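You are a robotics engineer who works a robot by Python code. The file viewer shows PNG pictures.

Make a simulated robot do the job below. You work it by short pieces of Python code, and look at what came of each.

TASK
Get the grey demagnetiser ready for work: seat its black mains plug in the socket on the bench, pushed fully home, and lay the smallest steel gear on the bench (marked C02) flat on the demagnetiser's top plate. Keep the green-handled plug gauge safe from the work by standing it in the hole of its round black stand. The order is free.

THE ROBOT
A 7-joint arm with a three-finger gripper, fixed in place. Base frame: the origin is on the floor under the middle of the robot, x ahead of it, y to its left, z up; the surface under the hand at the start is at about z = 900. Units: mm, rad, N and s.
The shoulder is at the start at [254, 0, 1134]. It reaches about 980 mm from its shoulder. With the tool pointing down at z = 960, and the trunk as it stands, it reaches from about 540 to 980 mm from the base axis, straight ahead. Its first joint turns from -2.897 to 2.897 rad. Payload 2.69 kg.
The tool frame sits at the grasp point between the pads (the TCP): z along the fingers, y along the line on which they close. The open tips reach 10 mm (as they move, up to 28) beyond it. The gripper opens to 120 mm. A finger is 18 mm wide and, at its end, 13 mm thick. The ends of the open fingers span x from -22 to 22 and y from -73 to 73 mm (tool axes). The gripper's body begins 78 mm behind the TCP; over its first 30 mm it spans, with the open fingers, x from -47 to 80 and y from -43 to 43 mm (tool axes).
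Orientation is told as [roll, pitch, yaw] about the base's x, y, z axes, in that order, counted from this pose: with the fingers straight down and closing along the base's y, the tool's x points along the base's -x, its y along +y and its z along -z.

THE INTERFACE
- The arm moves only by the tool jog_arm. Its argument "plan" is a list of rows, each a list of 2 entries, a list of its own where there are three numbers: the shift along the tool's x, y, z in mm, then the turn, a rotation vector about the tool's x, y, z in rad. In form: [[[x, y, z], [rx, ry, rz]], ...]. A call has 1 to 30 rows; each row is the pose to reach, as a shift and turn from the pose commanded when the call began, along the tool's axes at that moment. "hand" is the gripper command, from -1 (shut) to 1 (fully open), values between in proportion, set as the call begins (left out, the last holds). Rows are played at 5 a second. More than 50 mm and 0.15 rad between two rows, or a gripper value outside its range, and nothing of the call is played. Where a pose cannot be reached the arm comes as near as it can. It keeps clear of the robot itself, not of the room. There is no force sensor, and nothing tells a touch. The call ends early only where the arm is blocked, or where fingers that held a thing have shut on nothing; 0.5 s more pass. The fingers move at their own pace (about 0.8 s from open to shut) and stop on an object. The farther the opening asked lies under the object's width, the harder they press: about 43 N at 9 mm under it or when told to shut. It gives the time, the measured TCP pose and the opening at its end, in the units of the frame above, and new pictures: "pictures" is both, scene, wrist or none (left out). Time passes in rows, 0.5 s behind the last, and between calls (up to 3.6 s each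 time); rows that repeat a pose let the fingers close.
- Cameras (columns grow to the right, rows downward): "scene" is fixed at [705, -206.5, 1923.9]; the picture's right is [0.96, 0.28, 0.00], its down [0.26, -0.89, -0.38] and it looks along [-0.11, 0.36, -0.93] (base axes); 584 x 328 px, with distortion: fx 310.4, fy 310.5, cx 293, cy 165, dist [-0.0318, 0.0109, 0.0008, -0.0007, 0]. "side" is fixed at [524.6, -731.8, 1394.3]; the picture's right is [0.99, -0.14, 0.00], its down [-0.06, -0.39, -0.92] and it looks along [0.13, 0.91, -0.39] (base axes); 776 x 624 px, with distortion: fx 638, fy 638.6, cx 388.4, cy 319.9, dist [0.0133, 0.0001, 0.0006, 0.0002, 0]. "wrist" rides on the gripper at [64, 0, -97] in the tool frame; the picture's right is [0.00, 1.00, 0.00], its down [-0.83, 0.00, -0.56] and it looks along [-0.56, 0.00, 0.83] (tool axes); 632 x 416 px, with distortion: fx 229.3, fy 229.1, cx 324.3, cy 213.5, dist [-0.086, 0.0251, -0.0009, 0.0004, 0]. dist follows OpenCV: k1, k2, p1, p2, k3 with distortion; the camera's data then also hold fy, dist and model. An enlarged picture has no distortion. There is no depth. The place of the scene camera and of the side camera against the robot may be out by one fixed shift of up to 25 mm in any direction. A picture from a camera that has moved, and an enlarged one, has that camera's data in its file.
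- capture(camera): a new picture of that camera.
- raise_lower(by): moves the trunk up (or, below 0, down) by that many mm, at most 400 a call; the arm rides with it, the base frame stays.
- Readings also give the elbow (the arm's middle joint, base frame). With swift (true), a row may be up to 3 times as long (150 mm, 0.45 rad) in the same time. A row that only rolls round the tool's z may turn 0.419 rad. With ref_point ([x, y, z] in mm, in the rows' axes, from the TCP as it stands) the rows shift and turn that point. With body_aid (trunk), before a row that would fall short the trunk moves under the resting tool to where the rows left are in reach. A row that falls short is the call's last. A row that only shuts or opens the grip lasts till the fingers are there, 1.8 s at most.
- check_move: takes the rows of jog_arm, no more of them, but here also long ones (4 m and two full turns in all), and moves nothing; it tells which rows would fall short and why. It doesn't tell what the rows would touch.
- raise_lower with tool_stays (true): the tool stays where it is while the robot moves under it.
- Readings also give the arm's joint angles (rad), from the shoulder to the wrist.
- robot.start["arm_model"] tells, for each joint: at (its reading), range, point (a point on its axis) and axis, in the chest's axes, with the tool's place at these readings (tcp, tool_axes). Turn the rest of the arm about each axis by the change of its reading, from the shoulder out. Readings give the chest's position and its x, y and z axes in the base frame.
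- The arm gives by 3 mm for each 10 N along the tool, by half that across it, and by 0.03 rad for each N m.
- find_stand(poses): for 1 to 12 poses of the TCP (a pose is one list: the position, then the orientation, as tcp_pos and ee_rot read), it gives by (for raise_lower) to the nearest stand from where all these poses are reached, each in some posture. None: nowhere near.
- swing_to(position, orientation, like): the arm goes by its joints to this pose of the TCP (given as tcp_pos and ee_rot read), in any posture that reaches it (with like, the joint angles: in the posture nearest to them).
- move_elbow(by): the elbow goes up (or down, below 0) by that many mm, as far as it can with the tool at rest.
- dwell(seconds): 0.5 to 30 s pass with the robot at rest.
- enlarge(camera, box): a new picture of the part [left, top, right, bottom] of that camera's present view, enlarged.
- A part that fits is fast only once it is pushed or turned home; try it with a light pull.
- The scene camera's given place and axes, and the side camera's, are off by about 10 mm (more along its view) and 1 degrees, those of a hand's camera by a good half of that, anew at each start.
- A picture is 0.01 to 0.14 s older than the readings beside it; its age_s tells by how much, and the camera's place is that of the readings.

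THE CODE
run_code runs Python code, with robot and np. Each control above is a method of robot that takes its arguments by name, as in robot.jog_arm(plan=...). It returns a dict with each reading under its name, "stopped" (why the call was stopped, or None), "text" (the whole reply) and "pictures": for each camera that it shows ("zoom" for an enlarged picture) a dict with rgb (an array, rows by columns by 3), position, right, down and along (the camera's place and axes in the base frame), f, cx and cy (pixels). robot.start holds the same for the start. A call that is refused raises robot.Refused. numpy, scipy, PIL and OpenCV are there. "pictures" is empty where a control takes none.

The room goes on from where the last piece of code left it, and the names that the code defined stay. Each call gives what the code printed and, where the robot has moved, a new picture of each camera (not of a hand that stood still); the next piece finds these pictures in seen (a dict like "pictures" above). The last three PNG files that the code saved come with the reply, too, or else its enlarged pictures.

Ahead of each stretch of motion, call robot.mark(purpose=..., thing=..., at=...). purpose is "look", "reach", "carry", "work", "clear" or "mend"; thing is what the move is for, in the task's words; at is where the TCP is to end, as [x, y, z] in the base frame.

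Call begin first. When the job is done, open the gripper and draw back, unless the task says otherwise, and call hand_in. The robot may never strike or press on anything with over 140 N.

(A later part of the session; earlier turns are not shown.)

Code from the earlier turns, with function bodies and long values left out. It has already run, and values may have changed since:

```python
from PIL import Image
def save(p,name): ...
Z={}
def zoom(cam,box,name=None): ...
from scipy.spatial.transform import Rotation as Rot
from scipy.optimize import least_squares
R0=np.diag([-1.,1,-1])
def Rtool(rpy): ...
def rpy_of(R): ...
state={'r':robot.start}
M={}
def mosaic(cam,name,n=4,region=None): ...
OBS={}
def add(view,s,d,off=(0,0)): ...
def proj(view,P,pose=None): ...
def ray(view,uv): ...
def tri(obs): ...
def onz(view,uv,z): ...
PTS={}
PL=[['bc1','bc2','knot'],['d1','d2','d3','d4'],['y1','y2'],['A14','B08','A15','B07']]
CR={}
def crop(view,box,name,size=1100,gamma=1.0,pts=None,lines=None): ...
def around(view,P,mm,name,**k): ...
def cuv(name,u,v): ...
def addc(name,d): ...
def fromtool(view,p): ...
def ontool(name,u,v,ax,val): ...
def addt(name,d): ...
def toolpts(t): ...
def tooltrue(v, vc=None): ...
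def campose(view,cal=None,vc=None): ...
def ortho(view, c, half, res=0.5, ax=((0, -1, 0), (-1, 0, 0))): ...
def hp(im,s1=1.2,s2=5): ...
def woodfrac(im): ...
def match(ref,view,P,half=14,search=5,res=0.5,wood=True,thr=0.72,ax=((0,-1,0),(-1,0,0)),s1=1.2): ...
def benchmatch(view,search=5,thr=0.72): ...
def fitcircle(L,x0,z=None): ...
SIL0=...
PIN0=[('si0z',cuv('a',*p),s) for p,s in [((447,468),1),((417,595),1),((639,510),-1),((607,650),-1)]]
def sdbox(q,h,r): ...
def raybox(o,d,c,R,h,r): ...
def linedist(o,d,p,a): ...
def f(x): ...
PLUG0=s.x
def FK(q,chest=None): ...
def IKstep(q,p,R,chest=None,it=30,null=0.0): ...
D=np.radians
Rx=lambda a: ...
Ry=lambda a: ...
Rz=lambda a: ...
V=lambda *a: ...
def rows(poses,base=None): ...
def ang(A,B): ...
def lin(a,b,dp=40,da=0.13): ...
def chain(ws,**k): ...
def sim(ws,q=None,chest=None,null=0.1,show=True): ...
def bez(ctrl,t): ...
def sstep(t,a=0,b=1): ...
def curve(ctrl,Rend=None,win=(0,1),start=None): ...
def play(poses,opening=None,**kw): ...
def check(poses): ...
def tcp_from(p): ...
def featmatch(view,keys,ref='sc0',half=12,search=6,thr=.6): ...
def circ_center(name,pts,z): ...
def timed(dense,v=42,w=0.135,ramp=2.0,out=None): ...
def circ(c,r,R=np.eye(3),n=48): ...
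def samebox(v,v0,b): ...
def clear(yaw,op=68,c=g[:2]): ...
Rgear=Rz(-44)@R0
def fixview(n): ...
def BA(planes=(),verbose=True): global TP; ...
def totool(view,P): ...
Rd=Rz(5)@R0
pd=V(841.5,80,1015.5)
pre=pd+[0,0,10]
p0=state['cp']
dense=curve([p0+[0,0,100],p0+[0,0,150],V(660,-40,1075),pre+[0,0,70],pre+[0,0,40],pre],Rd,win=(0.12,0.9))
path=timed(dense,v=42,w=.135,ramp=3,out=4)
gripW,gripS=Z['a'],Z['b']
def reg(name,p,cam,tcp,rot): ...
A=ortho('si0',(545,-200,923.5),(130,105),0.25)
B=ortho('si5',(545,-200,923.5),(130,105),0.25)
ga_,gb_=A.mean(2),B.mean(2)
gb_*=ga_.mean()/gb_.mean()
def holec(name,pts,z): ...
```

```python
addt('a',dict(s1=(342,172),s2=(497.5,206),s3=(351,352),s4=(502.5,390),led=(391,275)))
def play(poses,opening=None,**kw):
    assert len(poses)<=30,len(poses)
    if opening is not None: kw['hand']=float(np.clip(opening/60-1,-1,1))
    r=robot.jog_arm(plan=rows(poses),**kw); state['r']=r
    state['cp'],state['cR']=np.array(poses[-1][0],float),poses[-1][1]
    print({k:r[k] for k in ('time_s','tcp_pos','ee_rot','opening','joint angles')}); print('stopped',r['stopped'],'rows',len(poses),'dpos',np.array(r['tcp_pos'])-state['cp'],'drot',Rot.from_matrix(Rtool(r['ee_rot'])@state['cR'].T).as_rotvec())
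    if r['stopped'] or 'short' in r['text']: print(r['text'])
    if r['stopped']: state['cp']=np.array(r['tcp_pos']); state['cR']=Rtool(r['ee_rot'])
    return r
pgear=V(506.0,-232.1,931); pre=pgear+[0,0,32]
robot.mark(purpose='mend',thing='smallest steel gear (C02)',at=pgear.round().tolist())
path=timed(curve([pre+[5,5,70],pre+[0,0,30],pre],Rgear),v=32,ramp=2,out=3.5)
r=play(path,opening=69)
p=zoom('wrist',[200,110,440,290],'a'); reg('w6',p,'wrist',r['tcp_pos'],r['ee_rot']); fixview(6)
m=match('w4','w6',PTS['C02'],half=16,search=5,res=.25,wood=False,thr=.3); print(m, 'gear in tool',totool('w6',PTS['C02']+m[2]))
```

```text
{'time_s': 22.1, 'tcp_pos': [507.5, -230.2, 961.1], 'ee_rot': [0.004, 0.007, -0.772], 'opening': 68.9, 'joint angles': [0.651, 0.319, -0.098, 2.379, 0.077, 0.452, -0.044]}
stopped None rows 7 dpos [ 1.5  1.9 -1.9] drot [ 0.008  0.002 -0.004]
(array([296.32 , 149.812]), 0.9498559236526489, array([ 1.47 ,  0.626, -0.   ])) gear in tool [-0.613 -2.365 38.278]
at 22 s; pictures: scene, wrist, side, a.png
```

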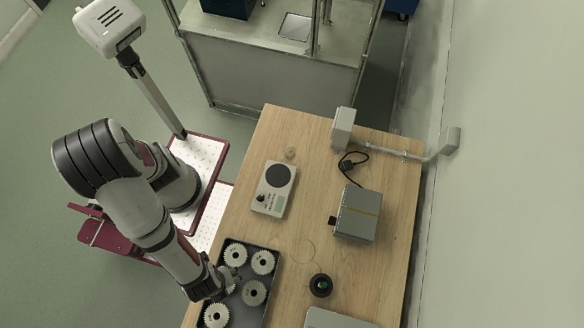

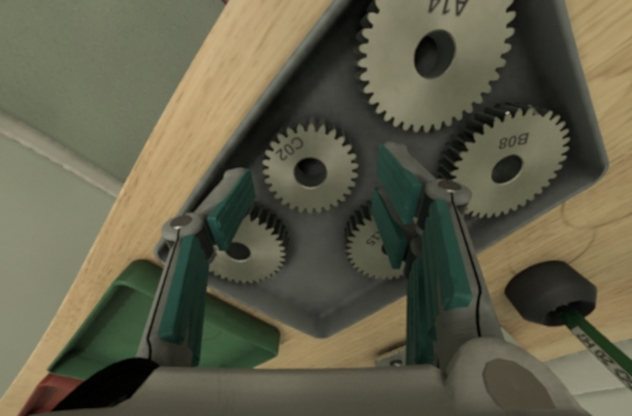

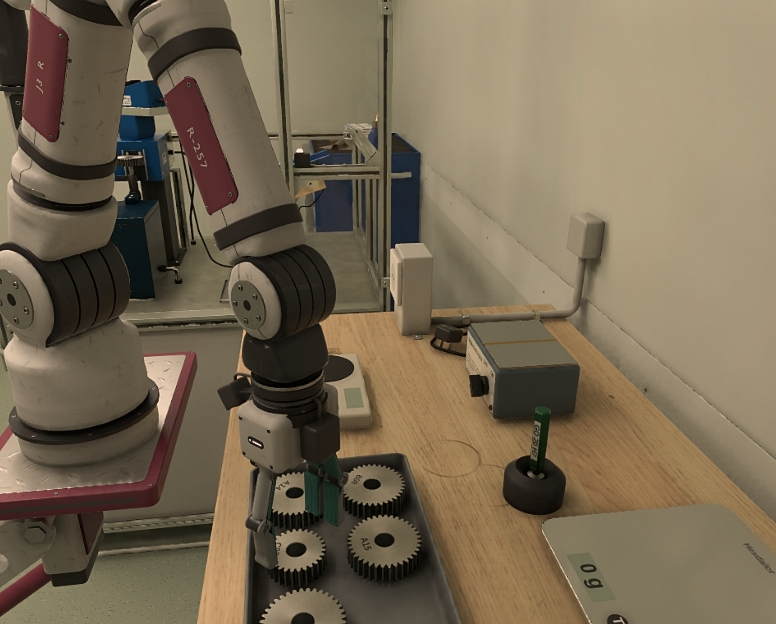

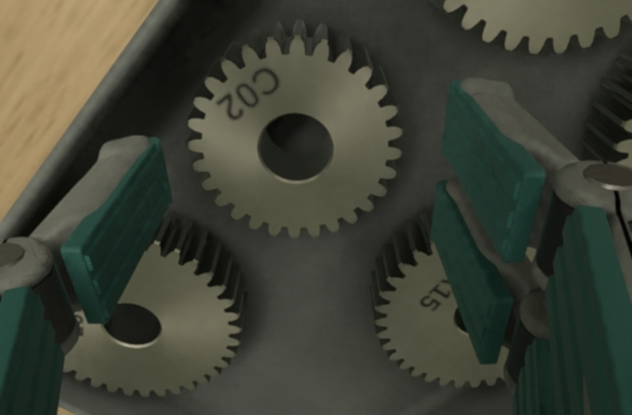

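```python
state['cp']=V(507.4,-230.4,961.4); state['cR']=Rtool([0.0035,0.006,-0.7715])
robot.mark(purpose='mend',thing='smallest steel gear (C02)',at=pgear.round().tolist())
r=play(timed(curve([pgear+[0,0,24],pgear+[0,0,12],pgear],Rgear),v=16,ramp=1.5))
if r['stopped'] is None and np.linalg.norm(np.array(r['tcp_pos'])-pgear)<3:
    r=play([(state['cp'],state['cR'])],opening=0)
    p=zoom('wrist',[200,110,440,290],'a'); reg('w7',p,'wrist',r['tcp_pos'],r['ee_rot']); p=zoom('side',[220,480,370,610]); reg('si7',p,'side',r['tcp_pos'],r['ee_rot']); fixview(7)
    robot.mark(purpose='mend',thing='smallest steel gear (C02)',at=(pgear+[0,0,7]).round().tolist())
    r=play([(pgear+[0,0,z],Rgear) for z in (1,3,5.5,7)])
    p=zoom('wrist',[200,110,440,290],'b'); reg('w8',p,'wrist',r['tcp_pos'],r['ee_rot']); p=zoom('side',[220,480,370,610],'c'); reg('si8',p,'side',r['tcp_pos'],r['ee_rot']); fixview(8)
    for v in ['si7','si8']: print(v,match('si0',v,PTS['C02'],half=12,search=12,res=.25,wood=False,thr=.3))
```

```text
{'time_s': 23.3, 'tcp_pos': [505.6, -235.0, 930.8], 'ee_rot': [-0.002, 0.001, -0.769], 'opening': 68.9, 'joint angles': [0.667, 0.4, -0.087, 2.393, 0.091, 0.351, -0.063]}
stopped None rows 4 dpos [-0.4 -2.9 -0.2] drot [-0.001  0.002 -0.001]
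{'time_s': 24.7, 'tcp_pos': [505.8, -232.3, 931.9], 'ee_rot': [-0.004, -0.002, -0.762], 'opening': 59.2, 'joint angles': [0.668, 0.398, -0.086, 2.393, 0.089, 0.351, -0.068]}
stopped None rows 1 dpos [-0.2 -0.2  0.9] drot [-0.004  0.001  0.006]
{'time_s': 26.1, 'tcp_pos': [505.3, -231.4, 940.2], 'ee_rot': [-0.005, -0.004, -0.762], 'opening': 59.2, 'joint angles': [0.656, 0.375, -0.093, 2.396, 0.082, 0.368, -0.058]}
stopped None rows 4 dpos [-0.7  0.7  2.2] drot [-0.006  0.001  0.006]
si7 (array([392.877, 338.066]), 0.9648001790046692, array([ 1.131,  0.054, -0.   ]))
si8 (array([388.555, 305.287]), 0.9104381799697876, array([ 0.356,  9.672, -0.   ]))
at 26 s; pictures: scene, wrist, side, a.png, b.png, c.png
```

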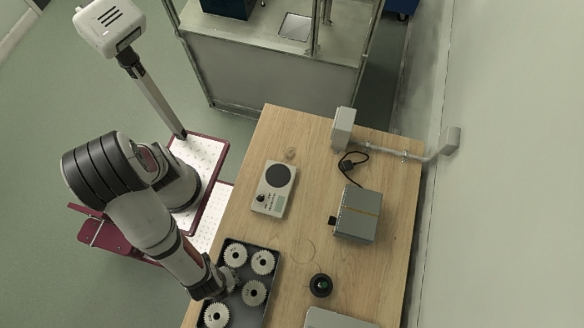

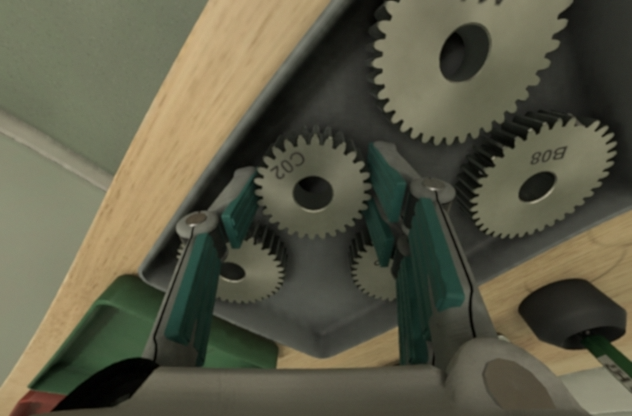

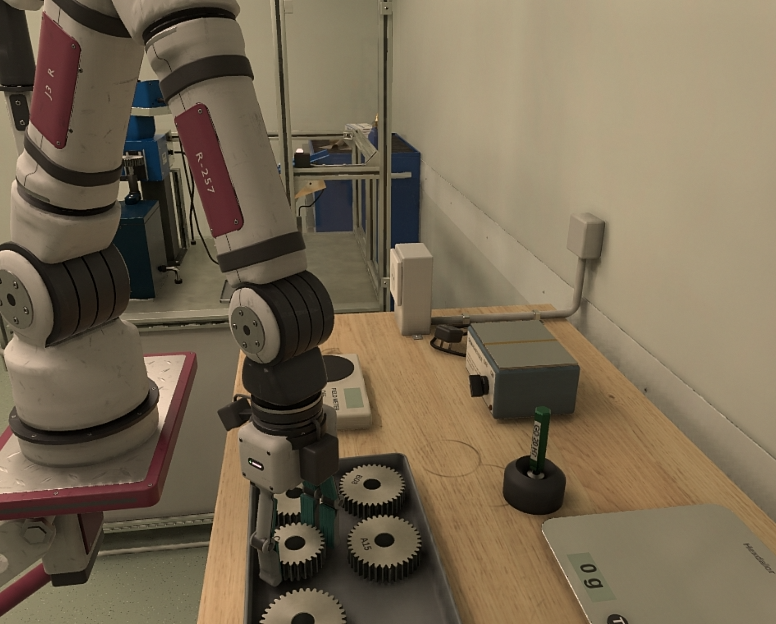

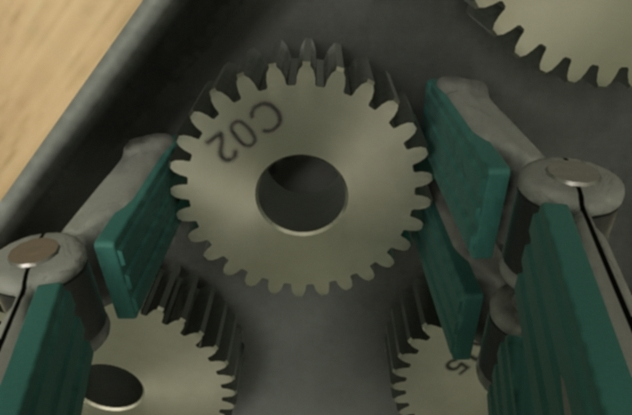

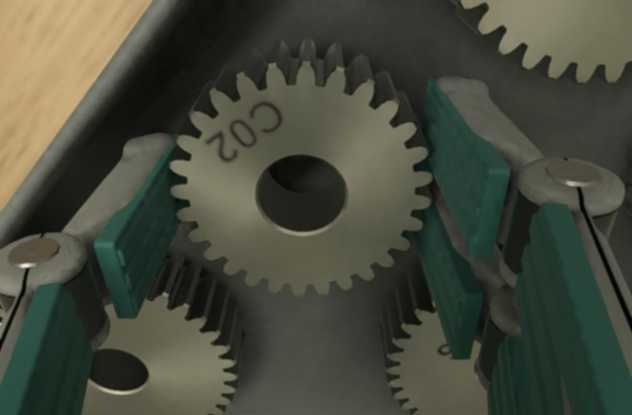

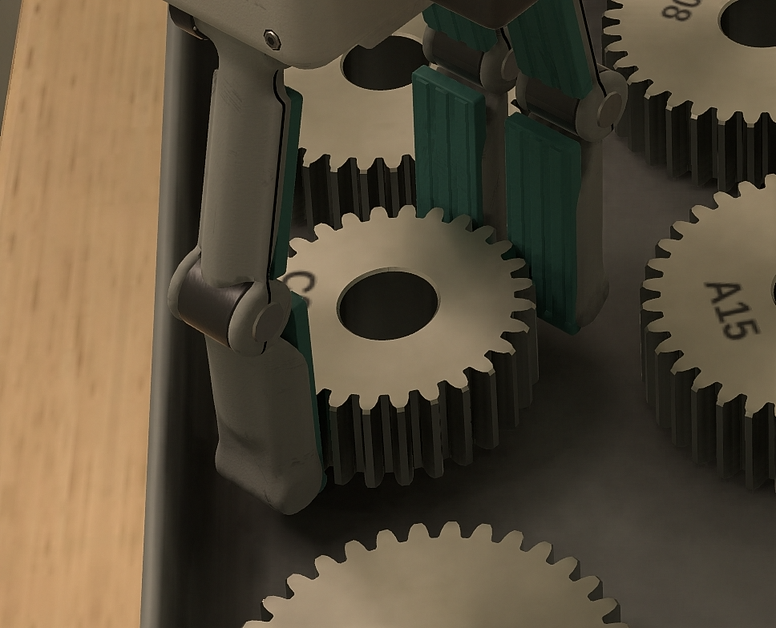

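```python
print('gear top in tool',totool('w7',PTS['C02']+[1.1,0,0]))
Rd=Rz(5)@R0; pd=V(841.5,80,1014.5); pre=pd+[0,0,9]
p0=state['cp']
dense=curve([p0+[0,0,60],p0+[0,0,90],V(660,-40,990),pre+[-60,-40,60],pre+[0,0,35],pre],Rd,win=(0.15,0.9))
path=timed(dense,v=21.5,w=.135,ramp=4,out=4); print(len(path)); check(path)
print(np.array([p for p,R in path]).round(0).tolist())
assert all(p[2]>1028 for p,R in path if 735<p[0]<835) and all(p[2]>968 for p,R in path if 510<p[0])
robot.mark(purpose='carry',thing='smallest steel gear (C02)',at=pd.round().tolist())
r=play(path)
mosaic('wrist','w9',4); mosaic('side','si9',4,(370,170,640,440)); fixview(9)
print(M['w9']['tcp_c'])
around('si9',fromtool('si9',(0,0,-45)),125,'a',gamma=.7); p=zoom('wrist',[200,110,440,290],'b'); crop('w9',(0,0,2717,1798),'c',gamma=.7,size=1400);
```

```text
gear top in tool [ 0.391 -0.64   8.633]
28
every row is in reach
[[506.0, -232.0, 941.0], [506.0, -232.0, 949.0], [507.0, -231.0, 962.0], [513.0, -224.0, 978.0], [524.0, -211.0, 991.0], [537.0, -196.0, 998.0], [551.0, -181.0, 1004.0], [565.0, -165.0, 1008.0], [580.0, -150.0, 1012.0], [594.0, -135.0, 1015.0], [609.0, -120.0, 1018.0], [624.0, -105.0, 1021.0], [639.0, -90.0, 1024.0], [654.0, -75.0, 1028.0], [670.0, -60.0, 1031.0], [685.0, -46.0, 1034.0], [701.0, -32.0, 1037.0], [717.0, -18.0, 1040.0], [733.0, -4.0, 1042.0], [749.0, 10.0, 1045.0], [766.0, 23.0, 1047.0], [782.0, 37.0, 1049.0], [799.0, 50.0, 1050.0], [816.0, 63.0, 1048.0], [832.0, 74.0, 1042.0], [840.0, 79.0, 1031.0], [841.0, 80.0, 1024.0], [842.0, 80.0, 1024.0]]
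{'time_s': 32.7, 'tcp_pos': [839.7, 80.2, 1022.6], 'ee_rot': [-0.008, -0.003, 0.091], 'opening': 59.2, 'joint angles': [-0.021, 0.688, 0.185, 1.459, -0.148, 1.005, 0.154]}
stopped None rows 28 dpos [-1.8  0.2 -0.9] drot [-0.008 -0.004  0.004]
w9 (1798, 2717, 3) 25 tiles; cx,cy 1394.0 920.0 ['stopped', 'text', '3.60 times; it has an f, cx and cy of its own', 'pictures']
si9 (1083, 1078, 3) 4 tiles; cx,cy 74.0 602.0 ['stopped', 'text', '4.01 times; it has an f, cx and cy of its own', 'pictures']
[ 840.66    81.175 1024.405]
at 33 s; pictures: scene, wrist, side, a.png, b.png, c.png
```

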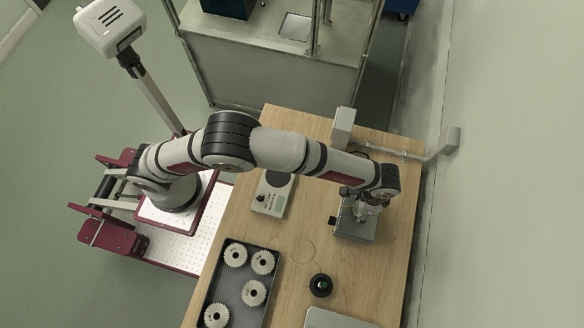

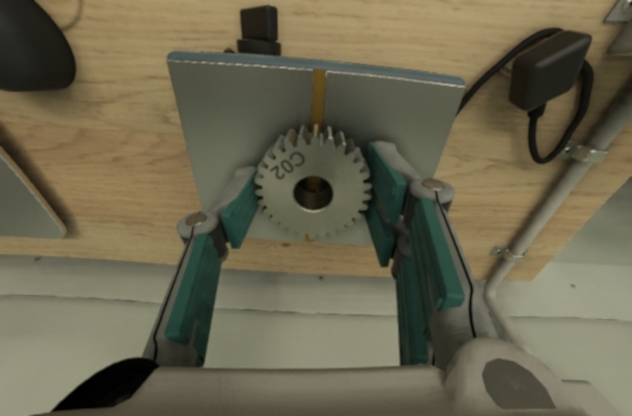

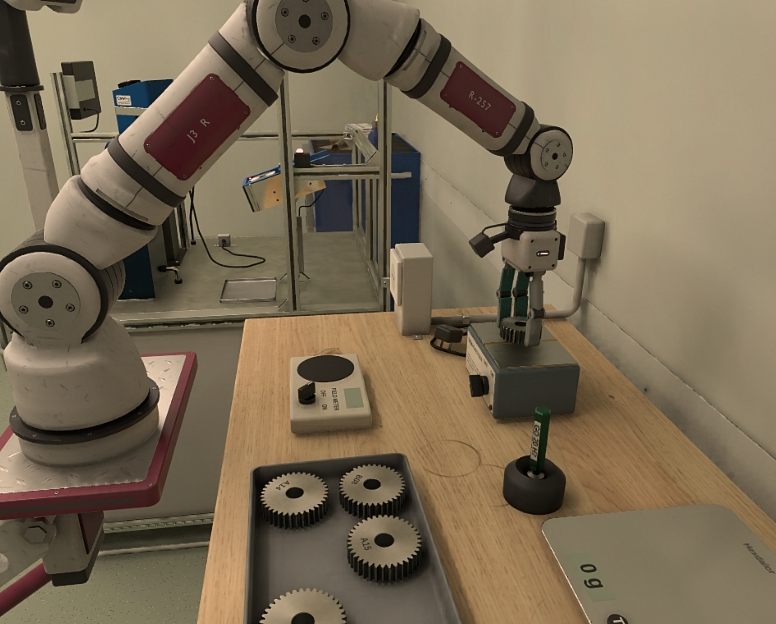

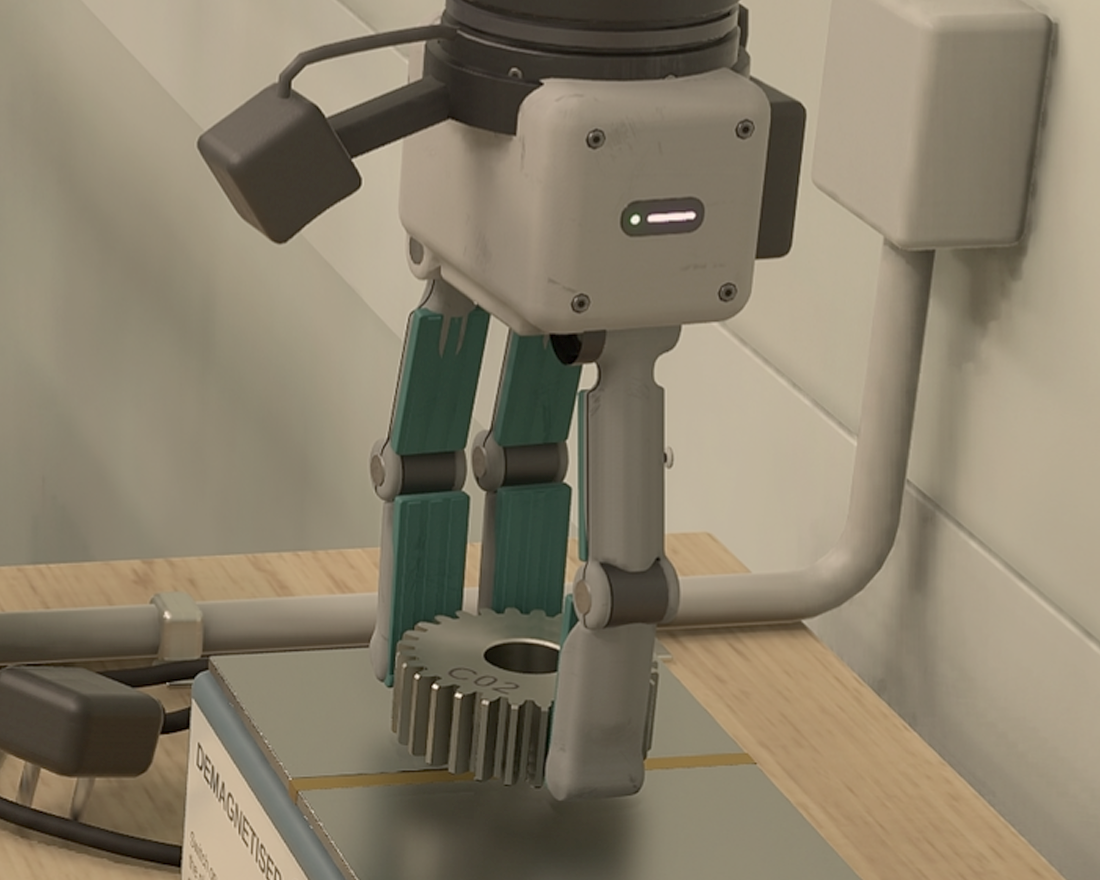

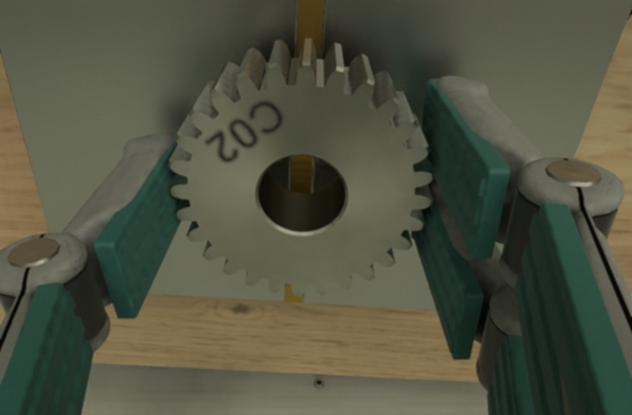

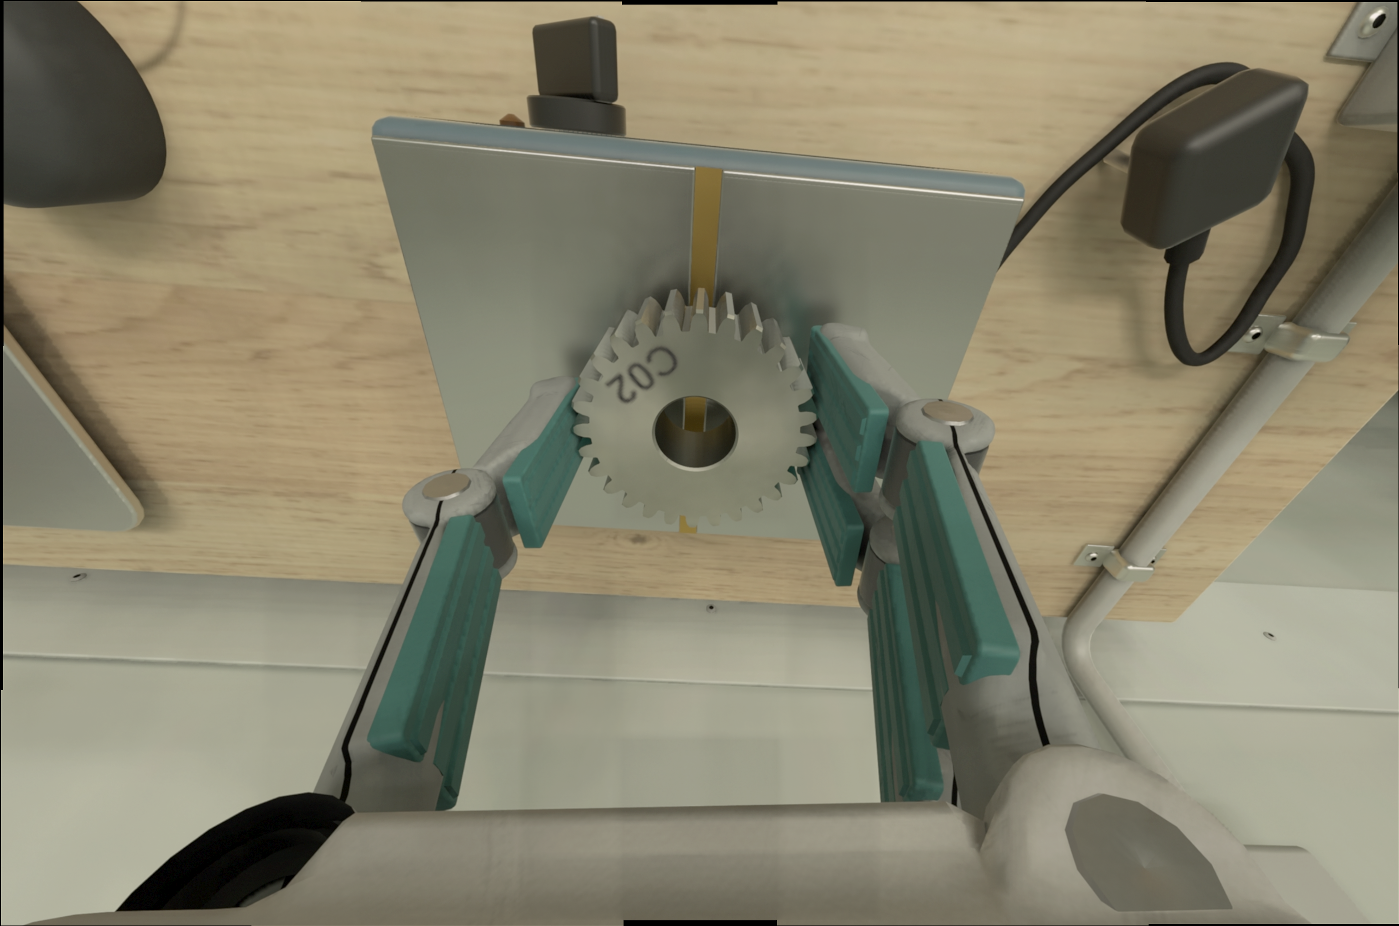

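```python
addt('a',dict(s1=(595.5,139),s2=(744.5,129),s3=(580.5,302.5),s4=(728,292),led=(635.5,219)))
addc('c',dict(knot=(639,539),ws1=(711,607.5),ws2=(1270.5,635.5),foot=(1377,21)))
OBS['dc1']={'w9':cuv('c',1023,201),'si9':cuv('a',210,657),'sc0':proj('sc0',(842+70-504*.25,80+95-77*.25,985))}
OBS['yc']={'w9':cuv('c',708,170),'si9':cuv('a',297,785)}
OBS['dc1'].pop('sc0')
benchmatch('w9',search=6,thr=.7)
BA(PL,verbose=['dc1','yc','y2','foot','ws1','ws2','knot'])
pt,Rt=tooltrue('w9'); print('gear bottom',pt+Rt@[0,0,28.6])
around('w9',(772,243,929),42,'a',gamma=.5)
around('sc0',(720,345,1000),90,'b',gamma=.8)
around('w2',(700,345,1000),90,'c',gamma=1.0);
```

```text
w9 15 matches; shift [-0.289  0.337  0.   ] [0.179 0.436 0.   ]
cost 88.6 n 586 bench 900.61 TP [  22.2    3.9   61.4   10.2  -37.5   21.9    4.3   17.    42.  -127.7  -91.7    6.4   42.5]
scene [ 4.6  6.  -6.9] [ 6.5 -0.1  7.5] sd [0.9 1.1 1.5] [1.  0.9 1. ]
side [ -1.3  -4.  -10. ] [-0.6  2.7 -4.3] sd [0.8 1.1 0.8] [0.4 1.  0.5]
wrist [6.1 2.9 4.4] [-9.4  3.  20.3] sd [0.2 0.3 0.4] [0.8 0.9 0.9]
sc0 87 rms 0.33
si0 73 rms 0.35
si9 2 rms 0.61
w0 67 rms 0.34 [ 0.2 -0.   0.1  1.1 -0.8 -0.2] true-reading [ 0.2 -0.   0.1]
w1 31 rms 0.31 [ 0.2 -1.3  0.1 -0.1 -0.5  0.5] true-reading [ 0.5 -1.   0.8]
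w2 36 rms 0.19 [-0.6  1.   0.2 -0.8 -0.2  1.8] true-reading [-0.4 -0.3  0.6]
w4 8 rms 0.49 [-0.2 -0.2 -0.6 -0.9 -0.4 -1.1] true-reading [0.8 0.1 0.3]
w5 20 rms 0.33 [ 0.4  0.5 -0.1  0.7 -0.2 -0.1] true-reading [1.4 1.1 0.3]
w9 21 rms 0.26 [ 0.1  0.   0.4 -1.1  1.1 -1. ] true-reading [0.6 0.5 1.3]
y2 [896.89  80.49 985.3 ] [0.6 0.7 0.6] {'sc0': 0.8, 'si0': 0.8, 'w0': 1.6, 'w2': 1.0}
foot [728.43 296.58 904.12] [0.6 0.9 0.7] {'sc0': 0.9, 'si0': 0.6, 'w2': 1.0, 'w9': 0.4}
knot [979.89  49.57 900.6 ] [0.7 0.6 0.6] {'sc0': 0.3, 'si0': 0.4, 'w9': 0.2}
ws1 [1066.2    99.59  877.84] [0.9 0.7 0.7] {'sc0': 1.1, 'si0': 0.6, 'w0': 0.4, 'w2': 0.3, 'w9': 0.0}
ws2 [1066.43  550.11  878.27] [1.2 1.6 0.8] {'sc0': 0.5, 'si0': 0.9, 'w9': 0.7}
dc1 [785.33 155.77 985.86] [0.5 0.7 0.7] {'w9': 0.2, 'si9': 0.8}
yc [785.11  79.66 986.17] [0.5 0.5 0.6] {'w9': 0.2, 'si9': 1.0}
gear bottom [840.363  80.461 995.316]
at 33 s; pictures: a.png, b.png, c.png
```

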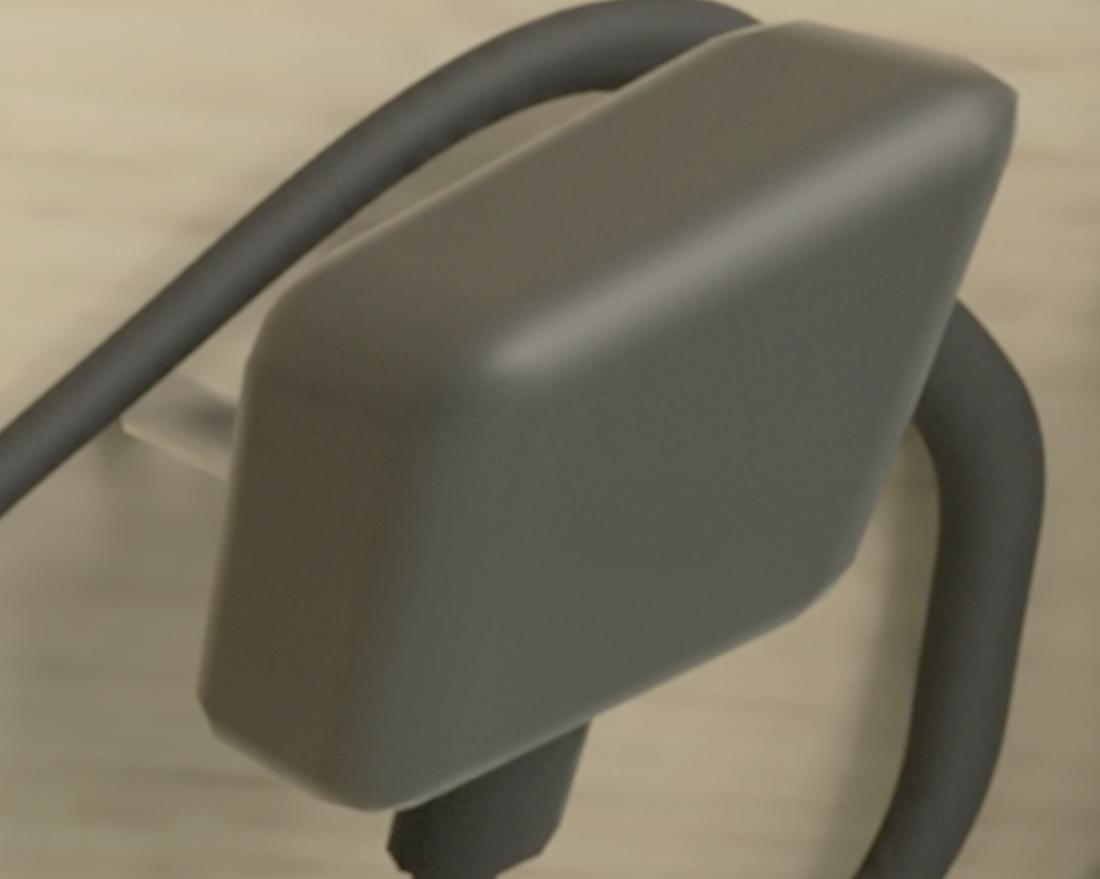

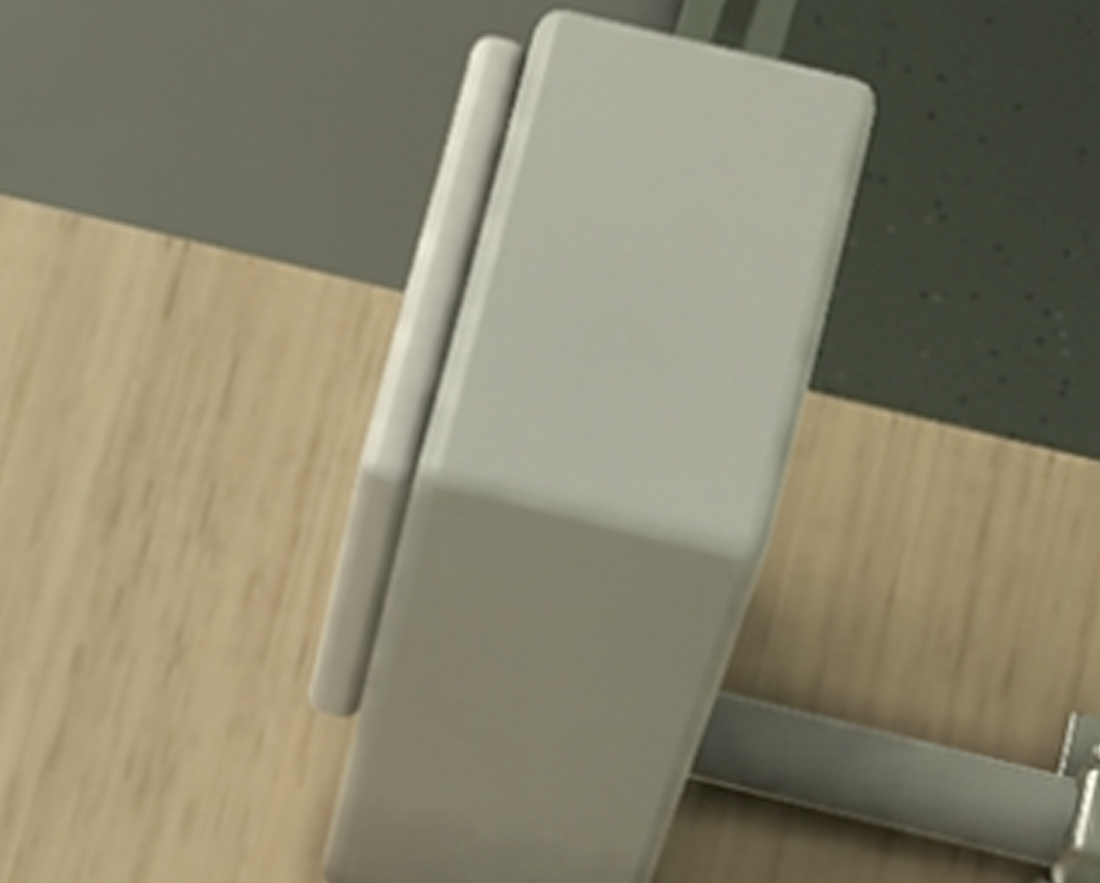

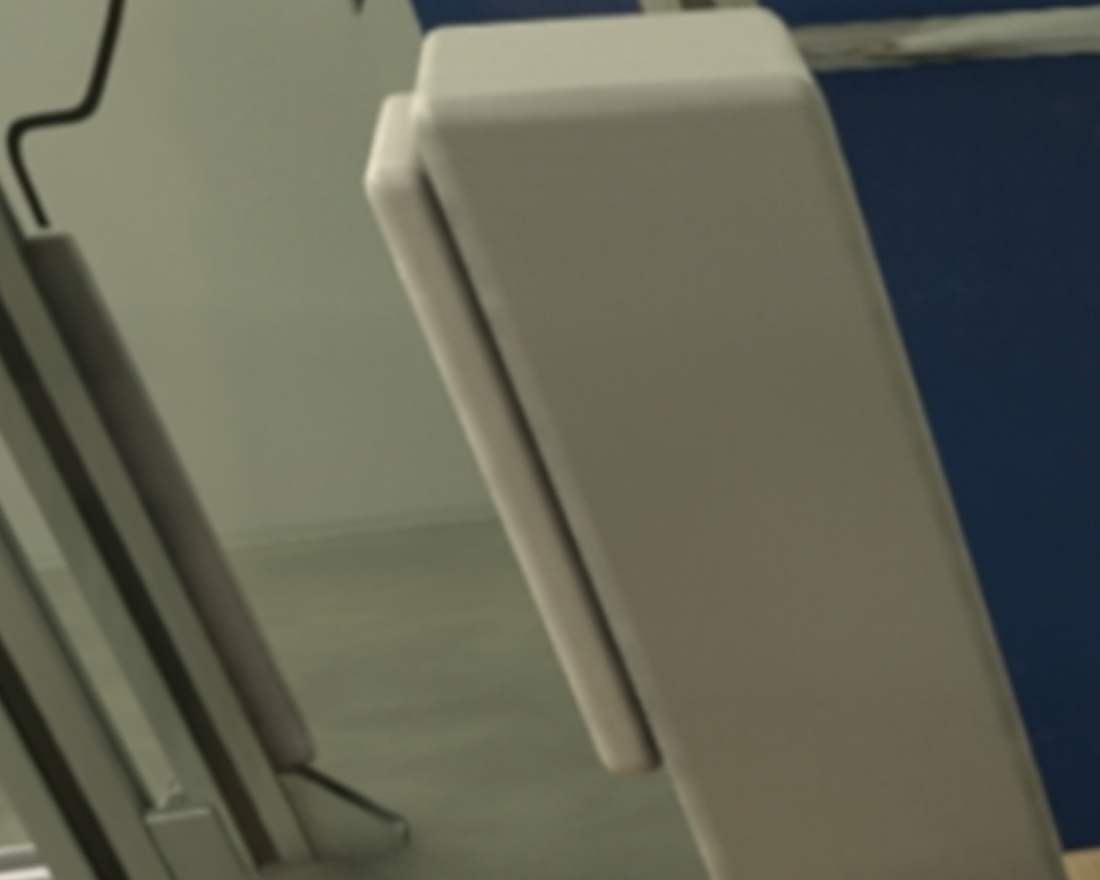

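```python
SIL1=SIL0+[('w9',cuv('a',*p)) for p in [(800,21),(890,40),(965,57),(1016,130),(975,240),(900,438),(852,560),(800,613),(650,690),(470,782),(365,810),(280,772),(208,722),(198,685),(218,545),(244,385),(270,312),(400,215),(560,122),(720,38)]]
PLATE=[('sc0',cuv('b',*p)) for p in [(497,36),(470,55),(420,240),(361,460),(335,580),(310,690),(330,714)]]+[('w2',cuv('c',*p)) for p in [(400,94),(382,105),(366,172),(430,340),(520,555),(600,752),(630,773)]]
BOX=[('sc0',cuv('b',*p)) for p in [(570,12),(700,42),(850,77),(873,120),(830,300),(750,605),(680,805),(345,770),(330,845),(533,30)]]+[('w2',cuv('c',*p)) for p in [(450,28),(600,17),(750,8),(420,60),(795,40),(860,220),(960,540),(1050,830),(690,825)]]
around('si0z',(710,345,985),95,'b',gamma=.8)
PIN1=PIN0+[('w9',cuv('a',200,427),-1)]
def fitplug(SIL,PIN,x0):
    rs=[ray(v,uv) for v,uv in SIL]; rp=[(*ray(v,uv),s) for v,uv,s in PIN]
    def f(x):
        R=Rot.from_euler('xyz',x[3:6]).as_matrix()
        return [raybox(o,d,x[:3],R,x[6:9],x[9]) for o,d in rs]+[linedist(o,d,x[:3]+R@[x[10],s*x[11],0],R[:,2]) for o,d,s in rp]
    s=least_squares(f,x0,x_scale=[1,1,1,.02,.02,.02,1,1,1,1,1,1]); print(s.x,np.degrees(s.x[3:6]),np.abs(s.fun).max()); return s.x
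PLUG1=fitplug(SIL1,PIN1,PLUG0)
pe=state['cp']+[0.5,0,-9.8]
robot.mark(purpose='carry',thing='smallest steel gear (C02)',at=pe.round().tolist())
r=play(timed(curve([pe],Rot.from_rotvec([0.004,0.003,0]).as_matrix()@state['cR']),v=5,ramp=1,out=2))
p=zoom('side',[460,290,590,380],'a')
```

```text
[772.456 242.316 930.105   0.003   0.315   0.607  19.919  17.88   11.895   6.197   0.393   9.572] [ 0.149 18.056 34.781] 0.4960834377539385
{'time_s': 33.8, 'tcp_pos': [841.7, 81.2, 1014.4], 'ee_rot': [-0.002, 0.0, 0.092], 'opening': 59.2, 'joint angles': [-0.017, 0.702, 0.187, 1.463, -0.145, 0.99, 0.15]}
stopped None rows 4 dpos [-0.3  1.2  0.7] drot [-0.006 -0.003  0.005]
at 34 s; pictures: scene, wrist, side, b.png, a.png
```

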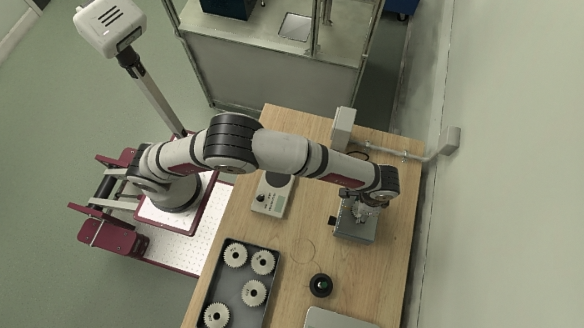

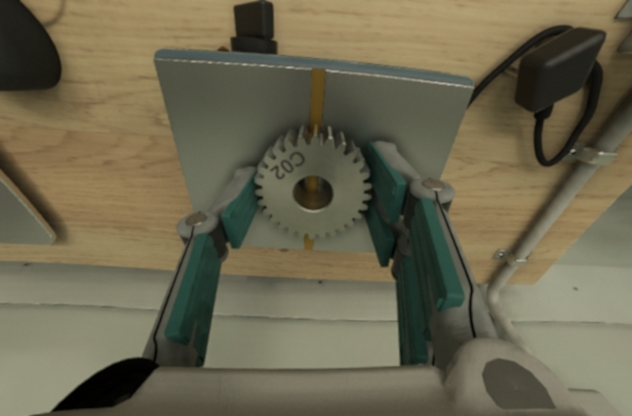

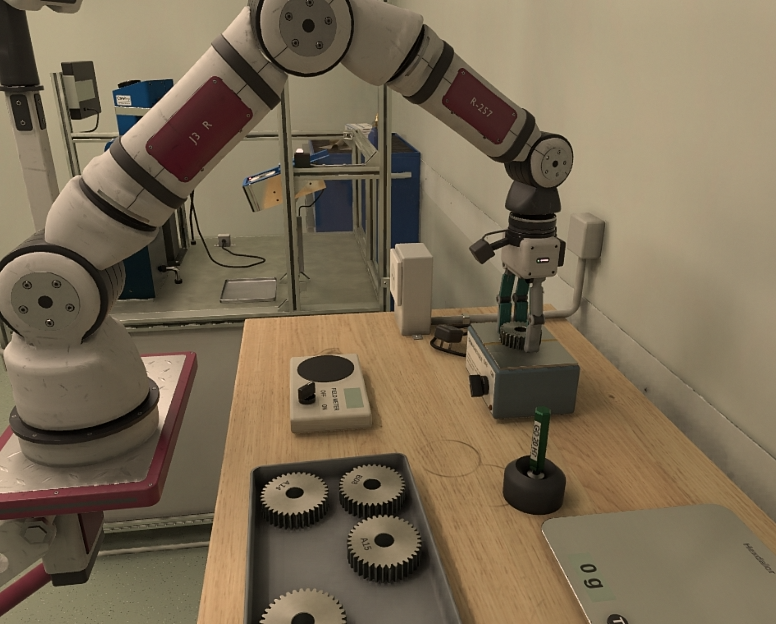

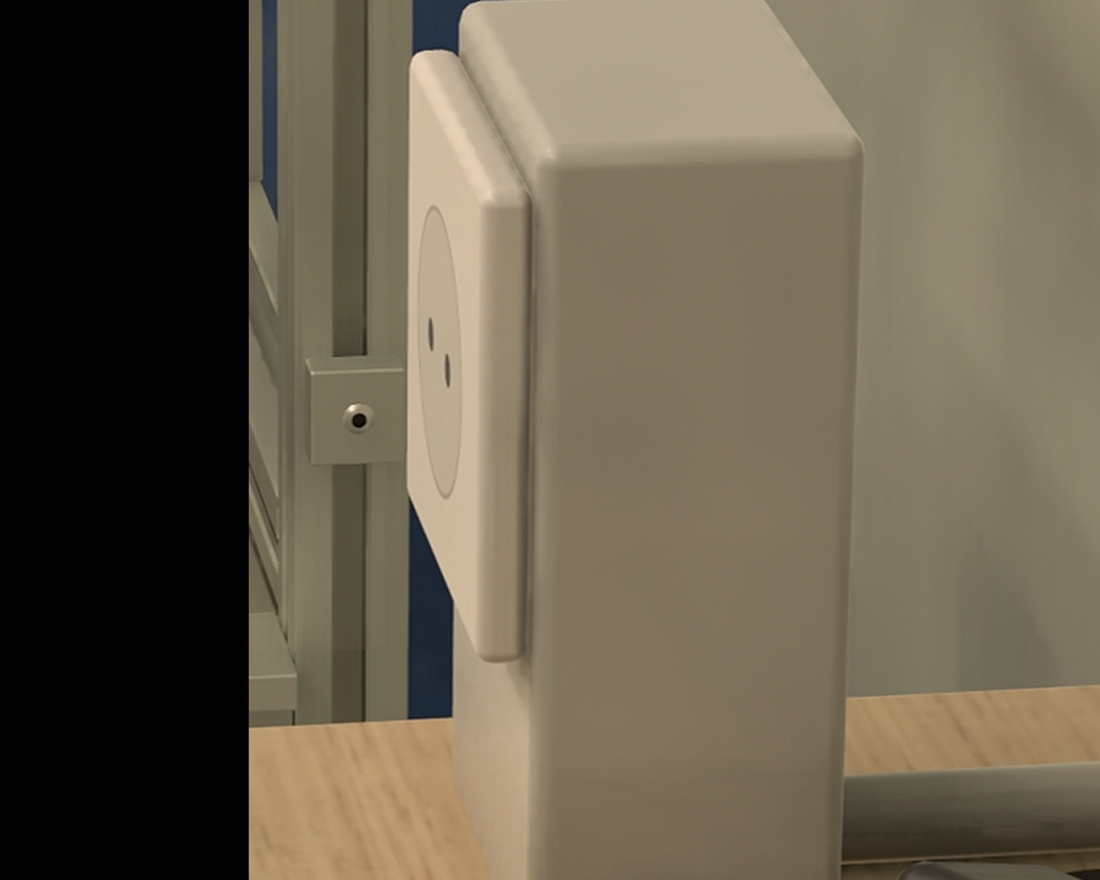

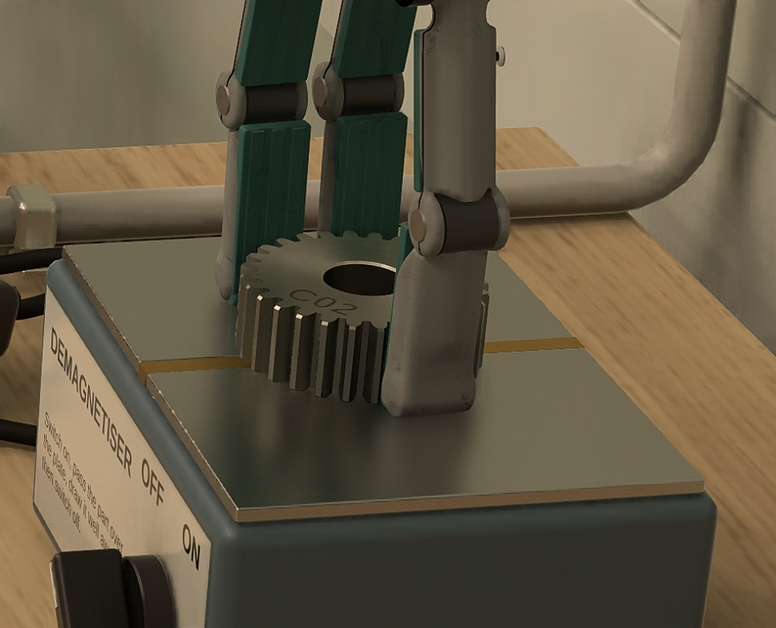

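```python
PLATE+= [('si0z',cuv('b',*p)) for p in [(432,49),(409,70),(408,270),(407,480),(430,545),(470,640),(500,662)]]
BOX+= [('si0z',cuv('b',*p)) for p in [(459,30),(490,1),(800,49),(850,124),(862,170),(852,500),(843,750),(453,650),(453,760),(475,832)]]
def fitbox(L,x0):
    rs=[ray(v,uv) for v,uv in L]
    f=lambda x:[raybox(o,d,x[:3],Rz(x[3]),x[4:7],x[7]) for o,d in rs]
    s=least_squares(f,x0); print(s.x,np.abs(s.fun).max()); return s.x
PB=fitbox(PLATE,[696,346,1001,0,5,40,40,3]); BB=fitbox(BOX,[728,346,975,0,28,43,75,3])
for k in('hL','hR'):
    o,d=ray('si0z',OBS[k]['si0z']); print(k,[ (o+d*(y-o[1])/d[1]).round(2) for y in (PB[1]+(9.5 if k=='hL' else -9.5),)])
s_=0.7616975
cab=[(897,499),(870,484),(835,461),(805,435),(786,408),(783,388),(800,364),(825,341),(860,333),(895,338),(919,353),(912,369),(888,381),(862,388)]
hz=[8,5,3,3,3,3,3,3,3,4,7,11,16,20]
C=np.array([onz('sc0',np.array(u)/s_,900.6+h) for u,h in zip(cab,hz)]); print(C.round(0).tolist(),np.linalg.norm(np.diff(C,axis=0),axis=1).sum())
def gridbox(x,y,z,n=5): return np.array([(a,b,c) for a in np.linspace(*x,n) for b in np.linspace(*y,n) for c in np.linspace(*z,n)])
def handpts(op):
    h=op/2
    return np.vstack([gridbox((-22,22),(h,h+14),(-20,28)),gridbox((-9,9),(-h-14,-h),(-20,28)),gridbox((-26,26),(h,h+20),(-35,-15)),gridbox((-12,12),(-h-20,-h),(-35,-15)),gridbox((-26,26),(-43,43),(-138,-78),8),gridbox((-47,-25),(-25,25),(-128,-88)),gridbox((58,92),(-16,16),(-132,-92)),gridbox((-45,45),(-45,45),(-280,-170))])
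def clearance(p,R,op,extra=None):
    H=handpts(op); H=H if extra is None else np.vstack([H,extra]); P=p+H@R.T
    return [sdbox(P-c,h,2).min().round(1).item() for c,h in [(BB[:3],BB[4:7]),(PB[:3],PB[4:7]),(V(841,80,943),V(58,79,43)),(V(842,80,996),V(30,30,10)),(V(551,107,925),V(57,97,25))]]
Rpl=Rot.from_euler('xyz',PLUG1[3:6]).as_matrix(); cpl=PLUG1[:3]
Rs=np.array([[0,0,-1.],[0,-1,0],[-1,0,0]])
for beta in (18,14,10):
    Rgp=Rpl@Ry(-beta)@R0; dz=(27.5*np.cos(D(beta))+22*np.sin(D(beta))-9.0)/np.cos(D(beta)); pgp=cpl-Rgp[:,2]*dz
    print(beta,dz,pgp,[clearance(pgp-Rgp[:,2]*u,Rgp,52) for u in (0,30,60)])
```

```text
[ 700.552  349.658 1000.785    0.064    8.989   41.803   41.807    2.392] 0.26918416552942803
[728.024 349.974 976.026  -0.071  27.458  44.319  74.579   3.464] 0.6210532283770656
hL [array([ 691.16,  359.16, 1000.47])]
hR [array([ 691.17,  340.16, 1000.42])]
[[847.0, 187.0, 909.0], [826.0, 195.0, 906.0], [797.0, 206.0, 904.0], [770.0, 221.0, 904.0], [751.0, 238.0, 904.0], [745.0, 254.0, 904.0], [754.0, 278.0, 904.0], [768.0, 302.0, 904.0], [793.0, 317.0, 904.0], [821.0, 319.0, 905.0], [841.0, 310.0, 908.0], [837.0, 293.0, 912.0], [821.0, 276.0, 917.0], [803.0, 263.0, 921.0]] 323.9071450721227
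18 25.185073298979532 [772.512 242.279 955.29 ] [[17.1, 44.6, 38.6, 91.0, 126.9], [17.2, 44.7, 41.7, 91.0, 137.8], [17.3, 44.8, 45.3, 94.6, 143.0]]
14 23.70969339840089 [773.868 243.224 953.755] [[17.2, 44.8, 40.2, 92.4, 134.9], [16.9, 45.0, 44.0, 92.7, 139.6], [16.8, 44.9, 47.5, 96.7, 146.7]]
10 22.240354068614526 [775.049 244.047 952.126] [[16.7, 44.7, 41.6, 93.8, 136.9], [16.7, 44.7, 46.1, 94.5, 141.3], [17.4, 44.8, 49.6, 99.2, 150.3]]
at 34 s; pictures: none, as the robot has not moved
```

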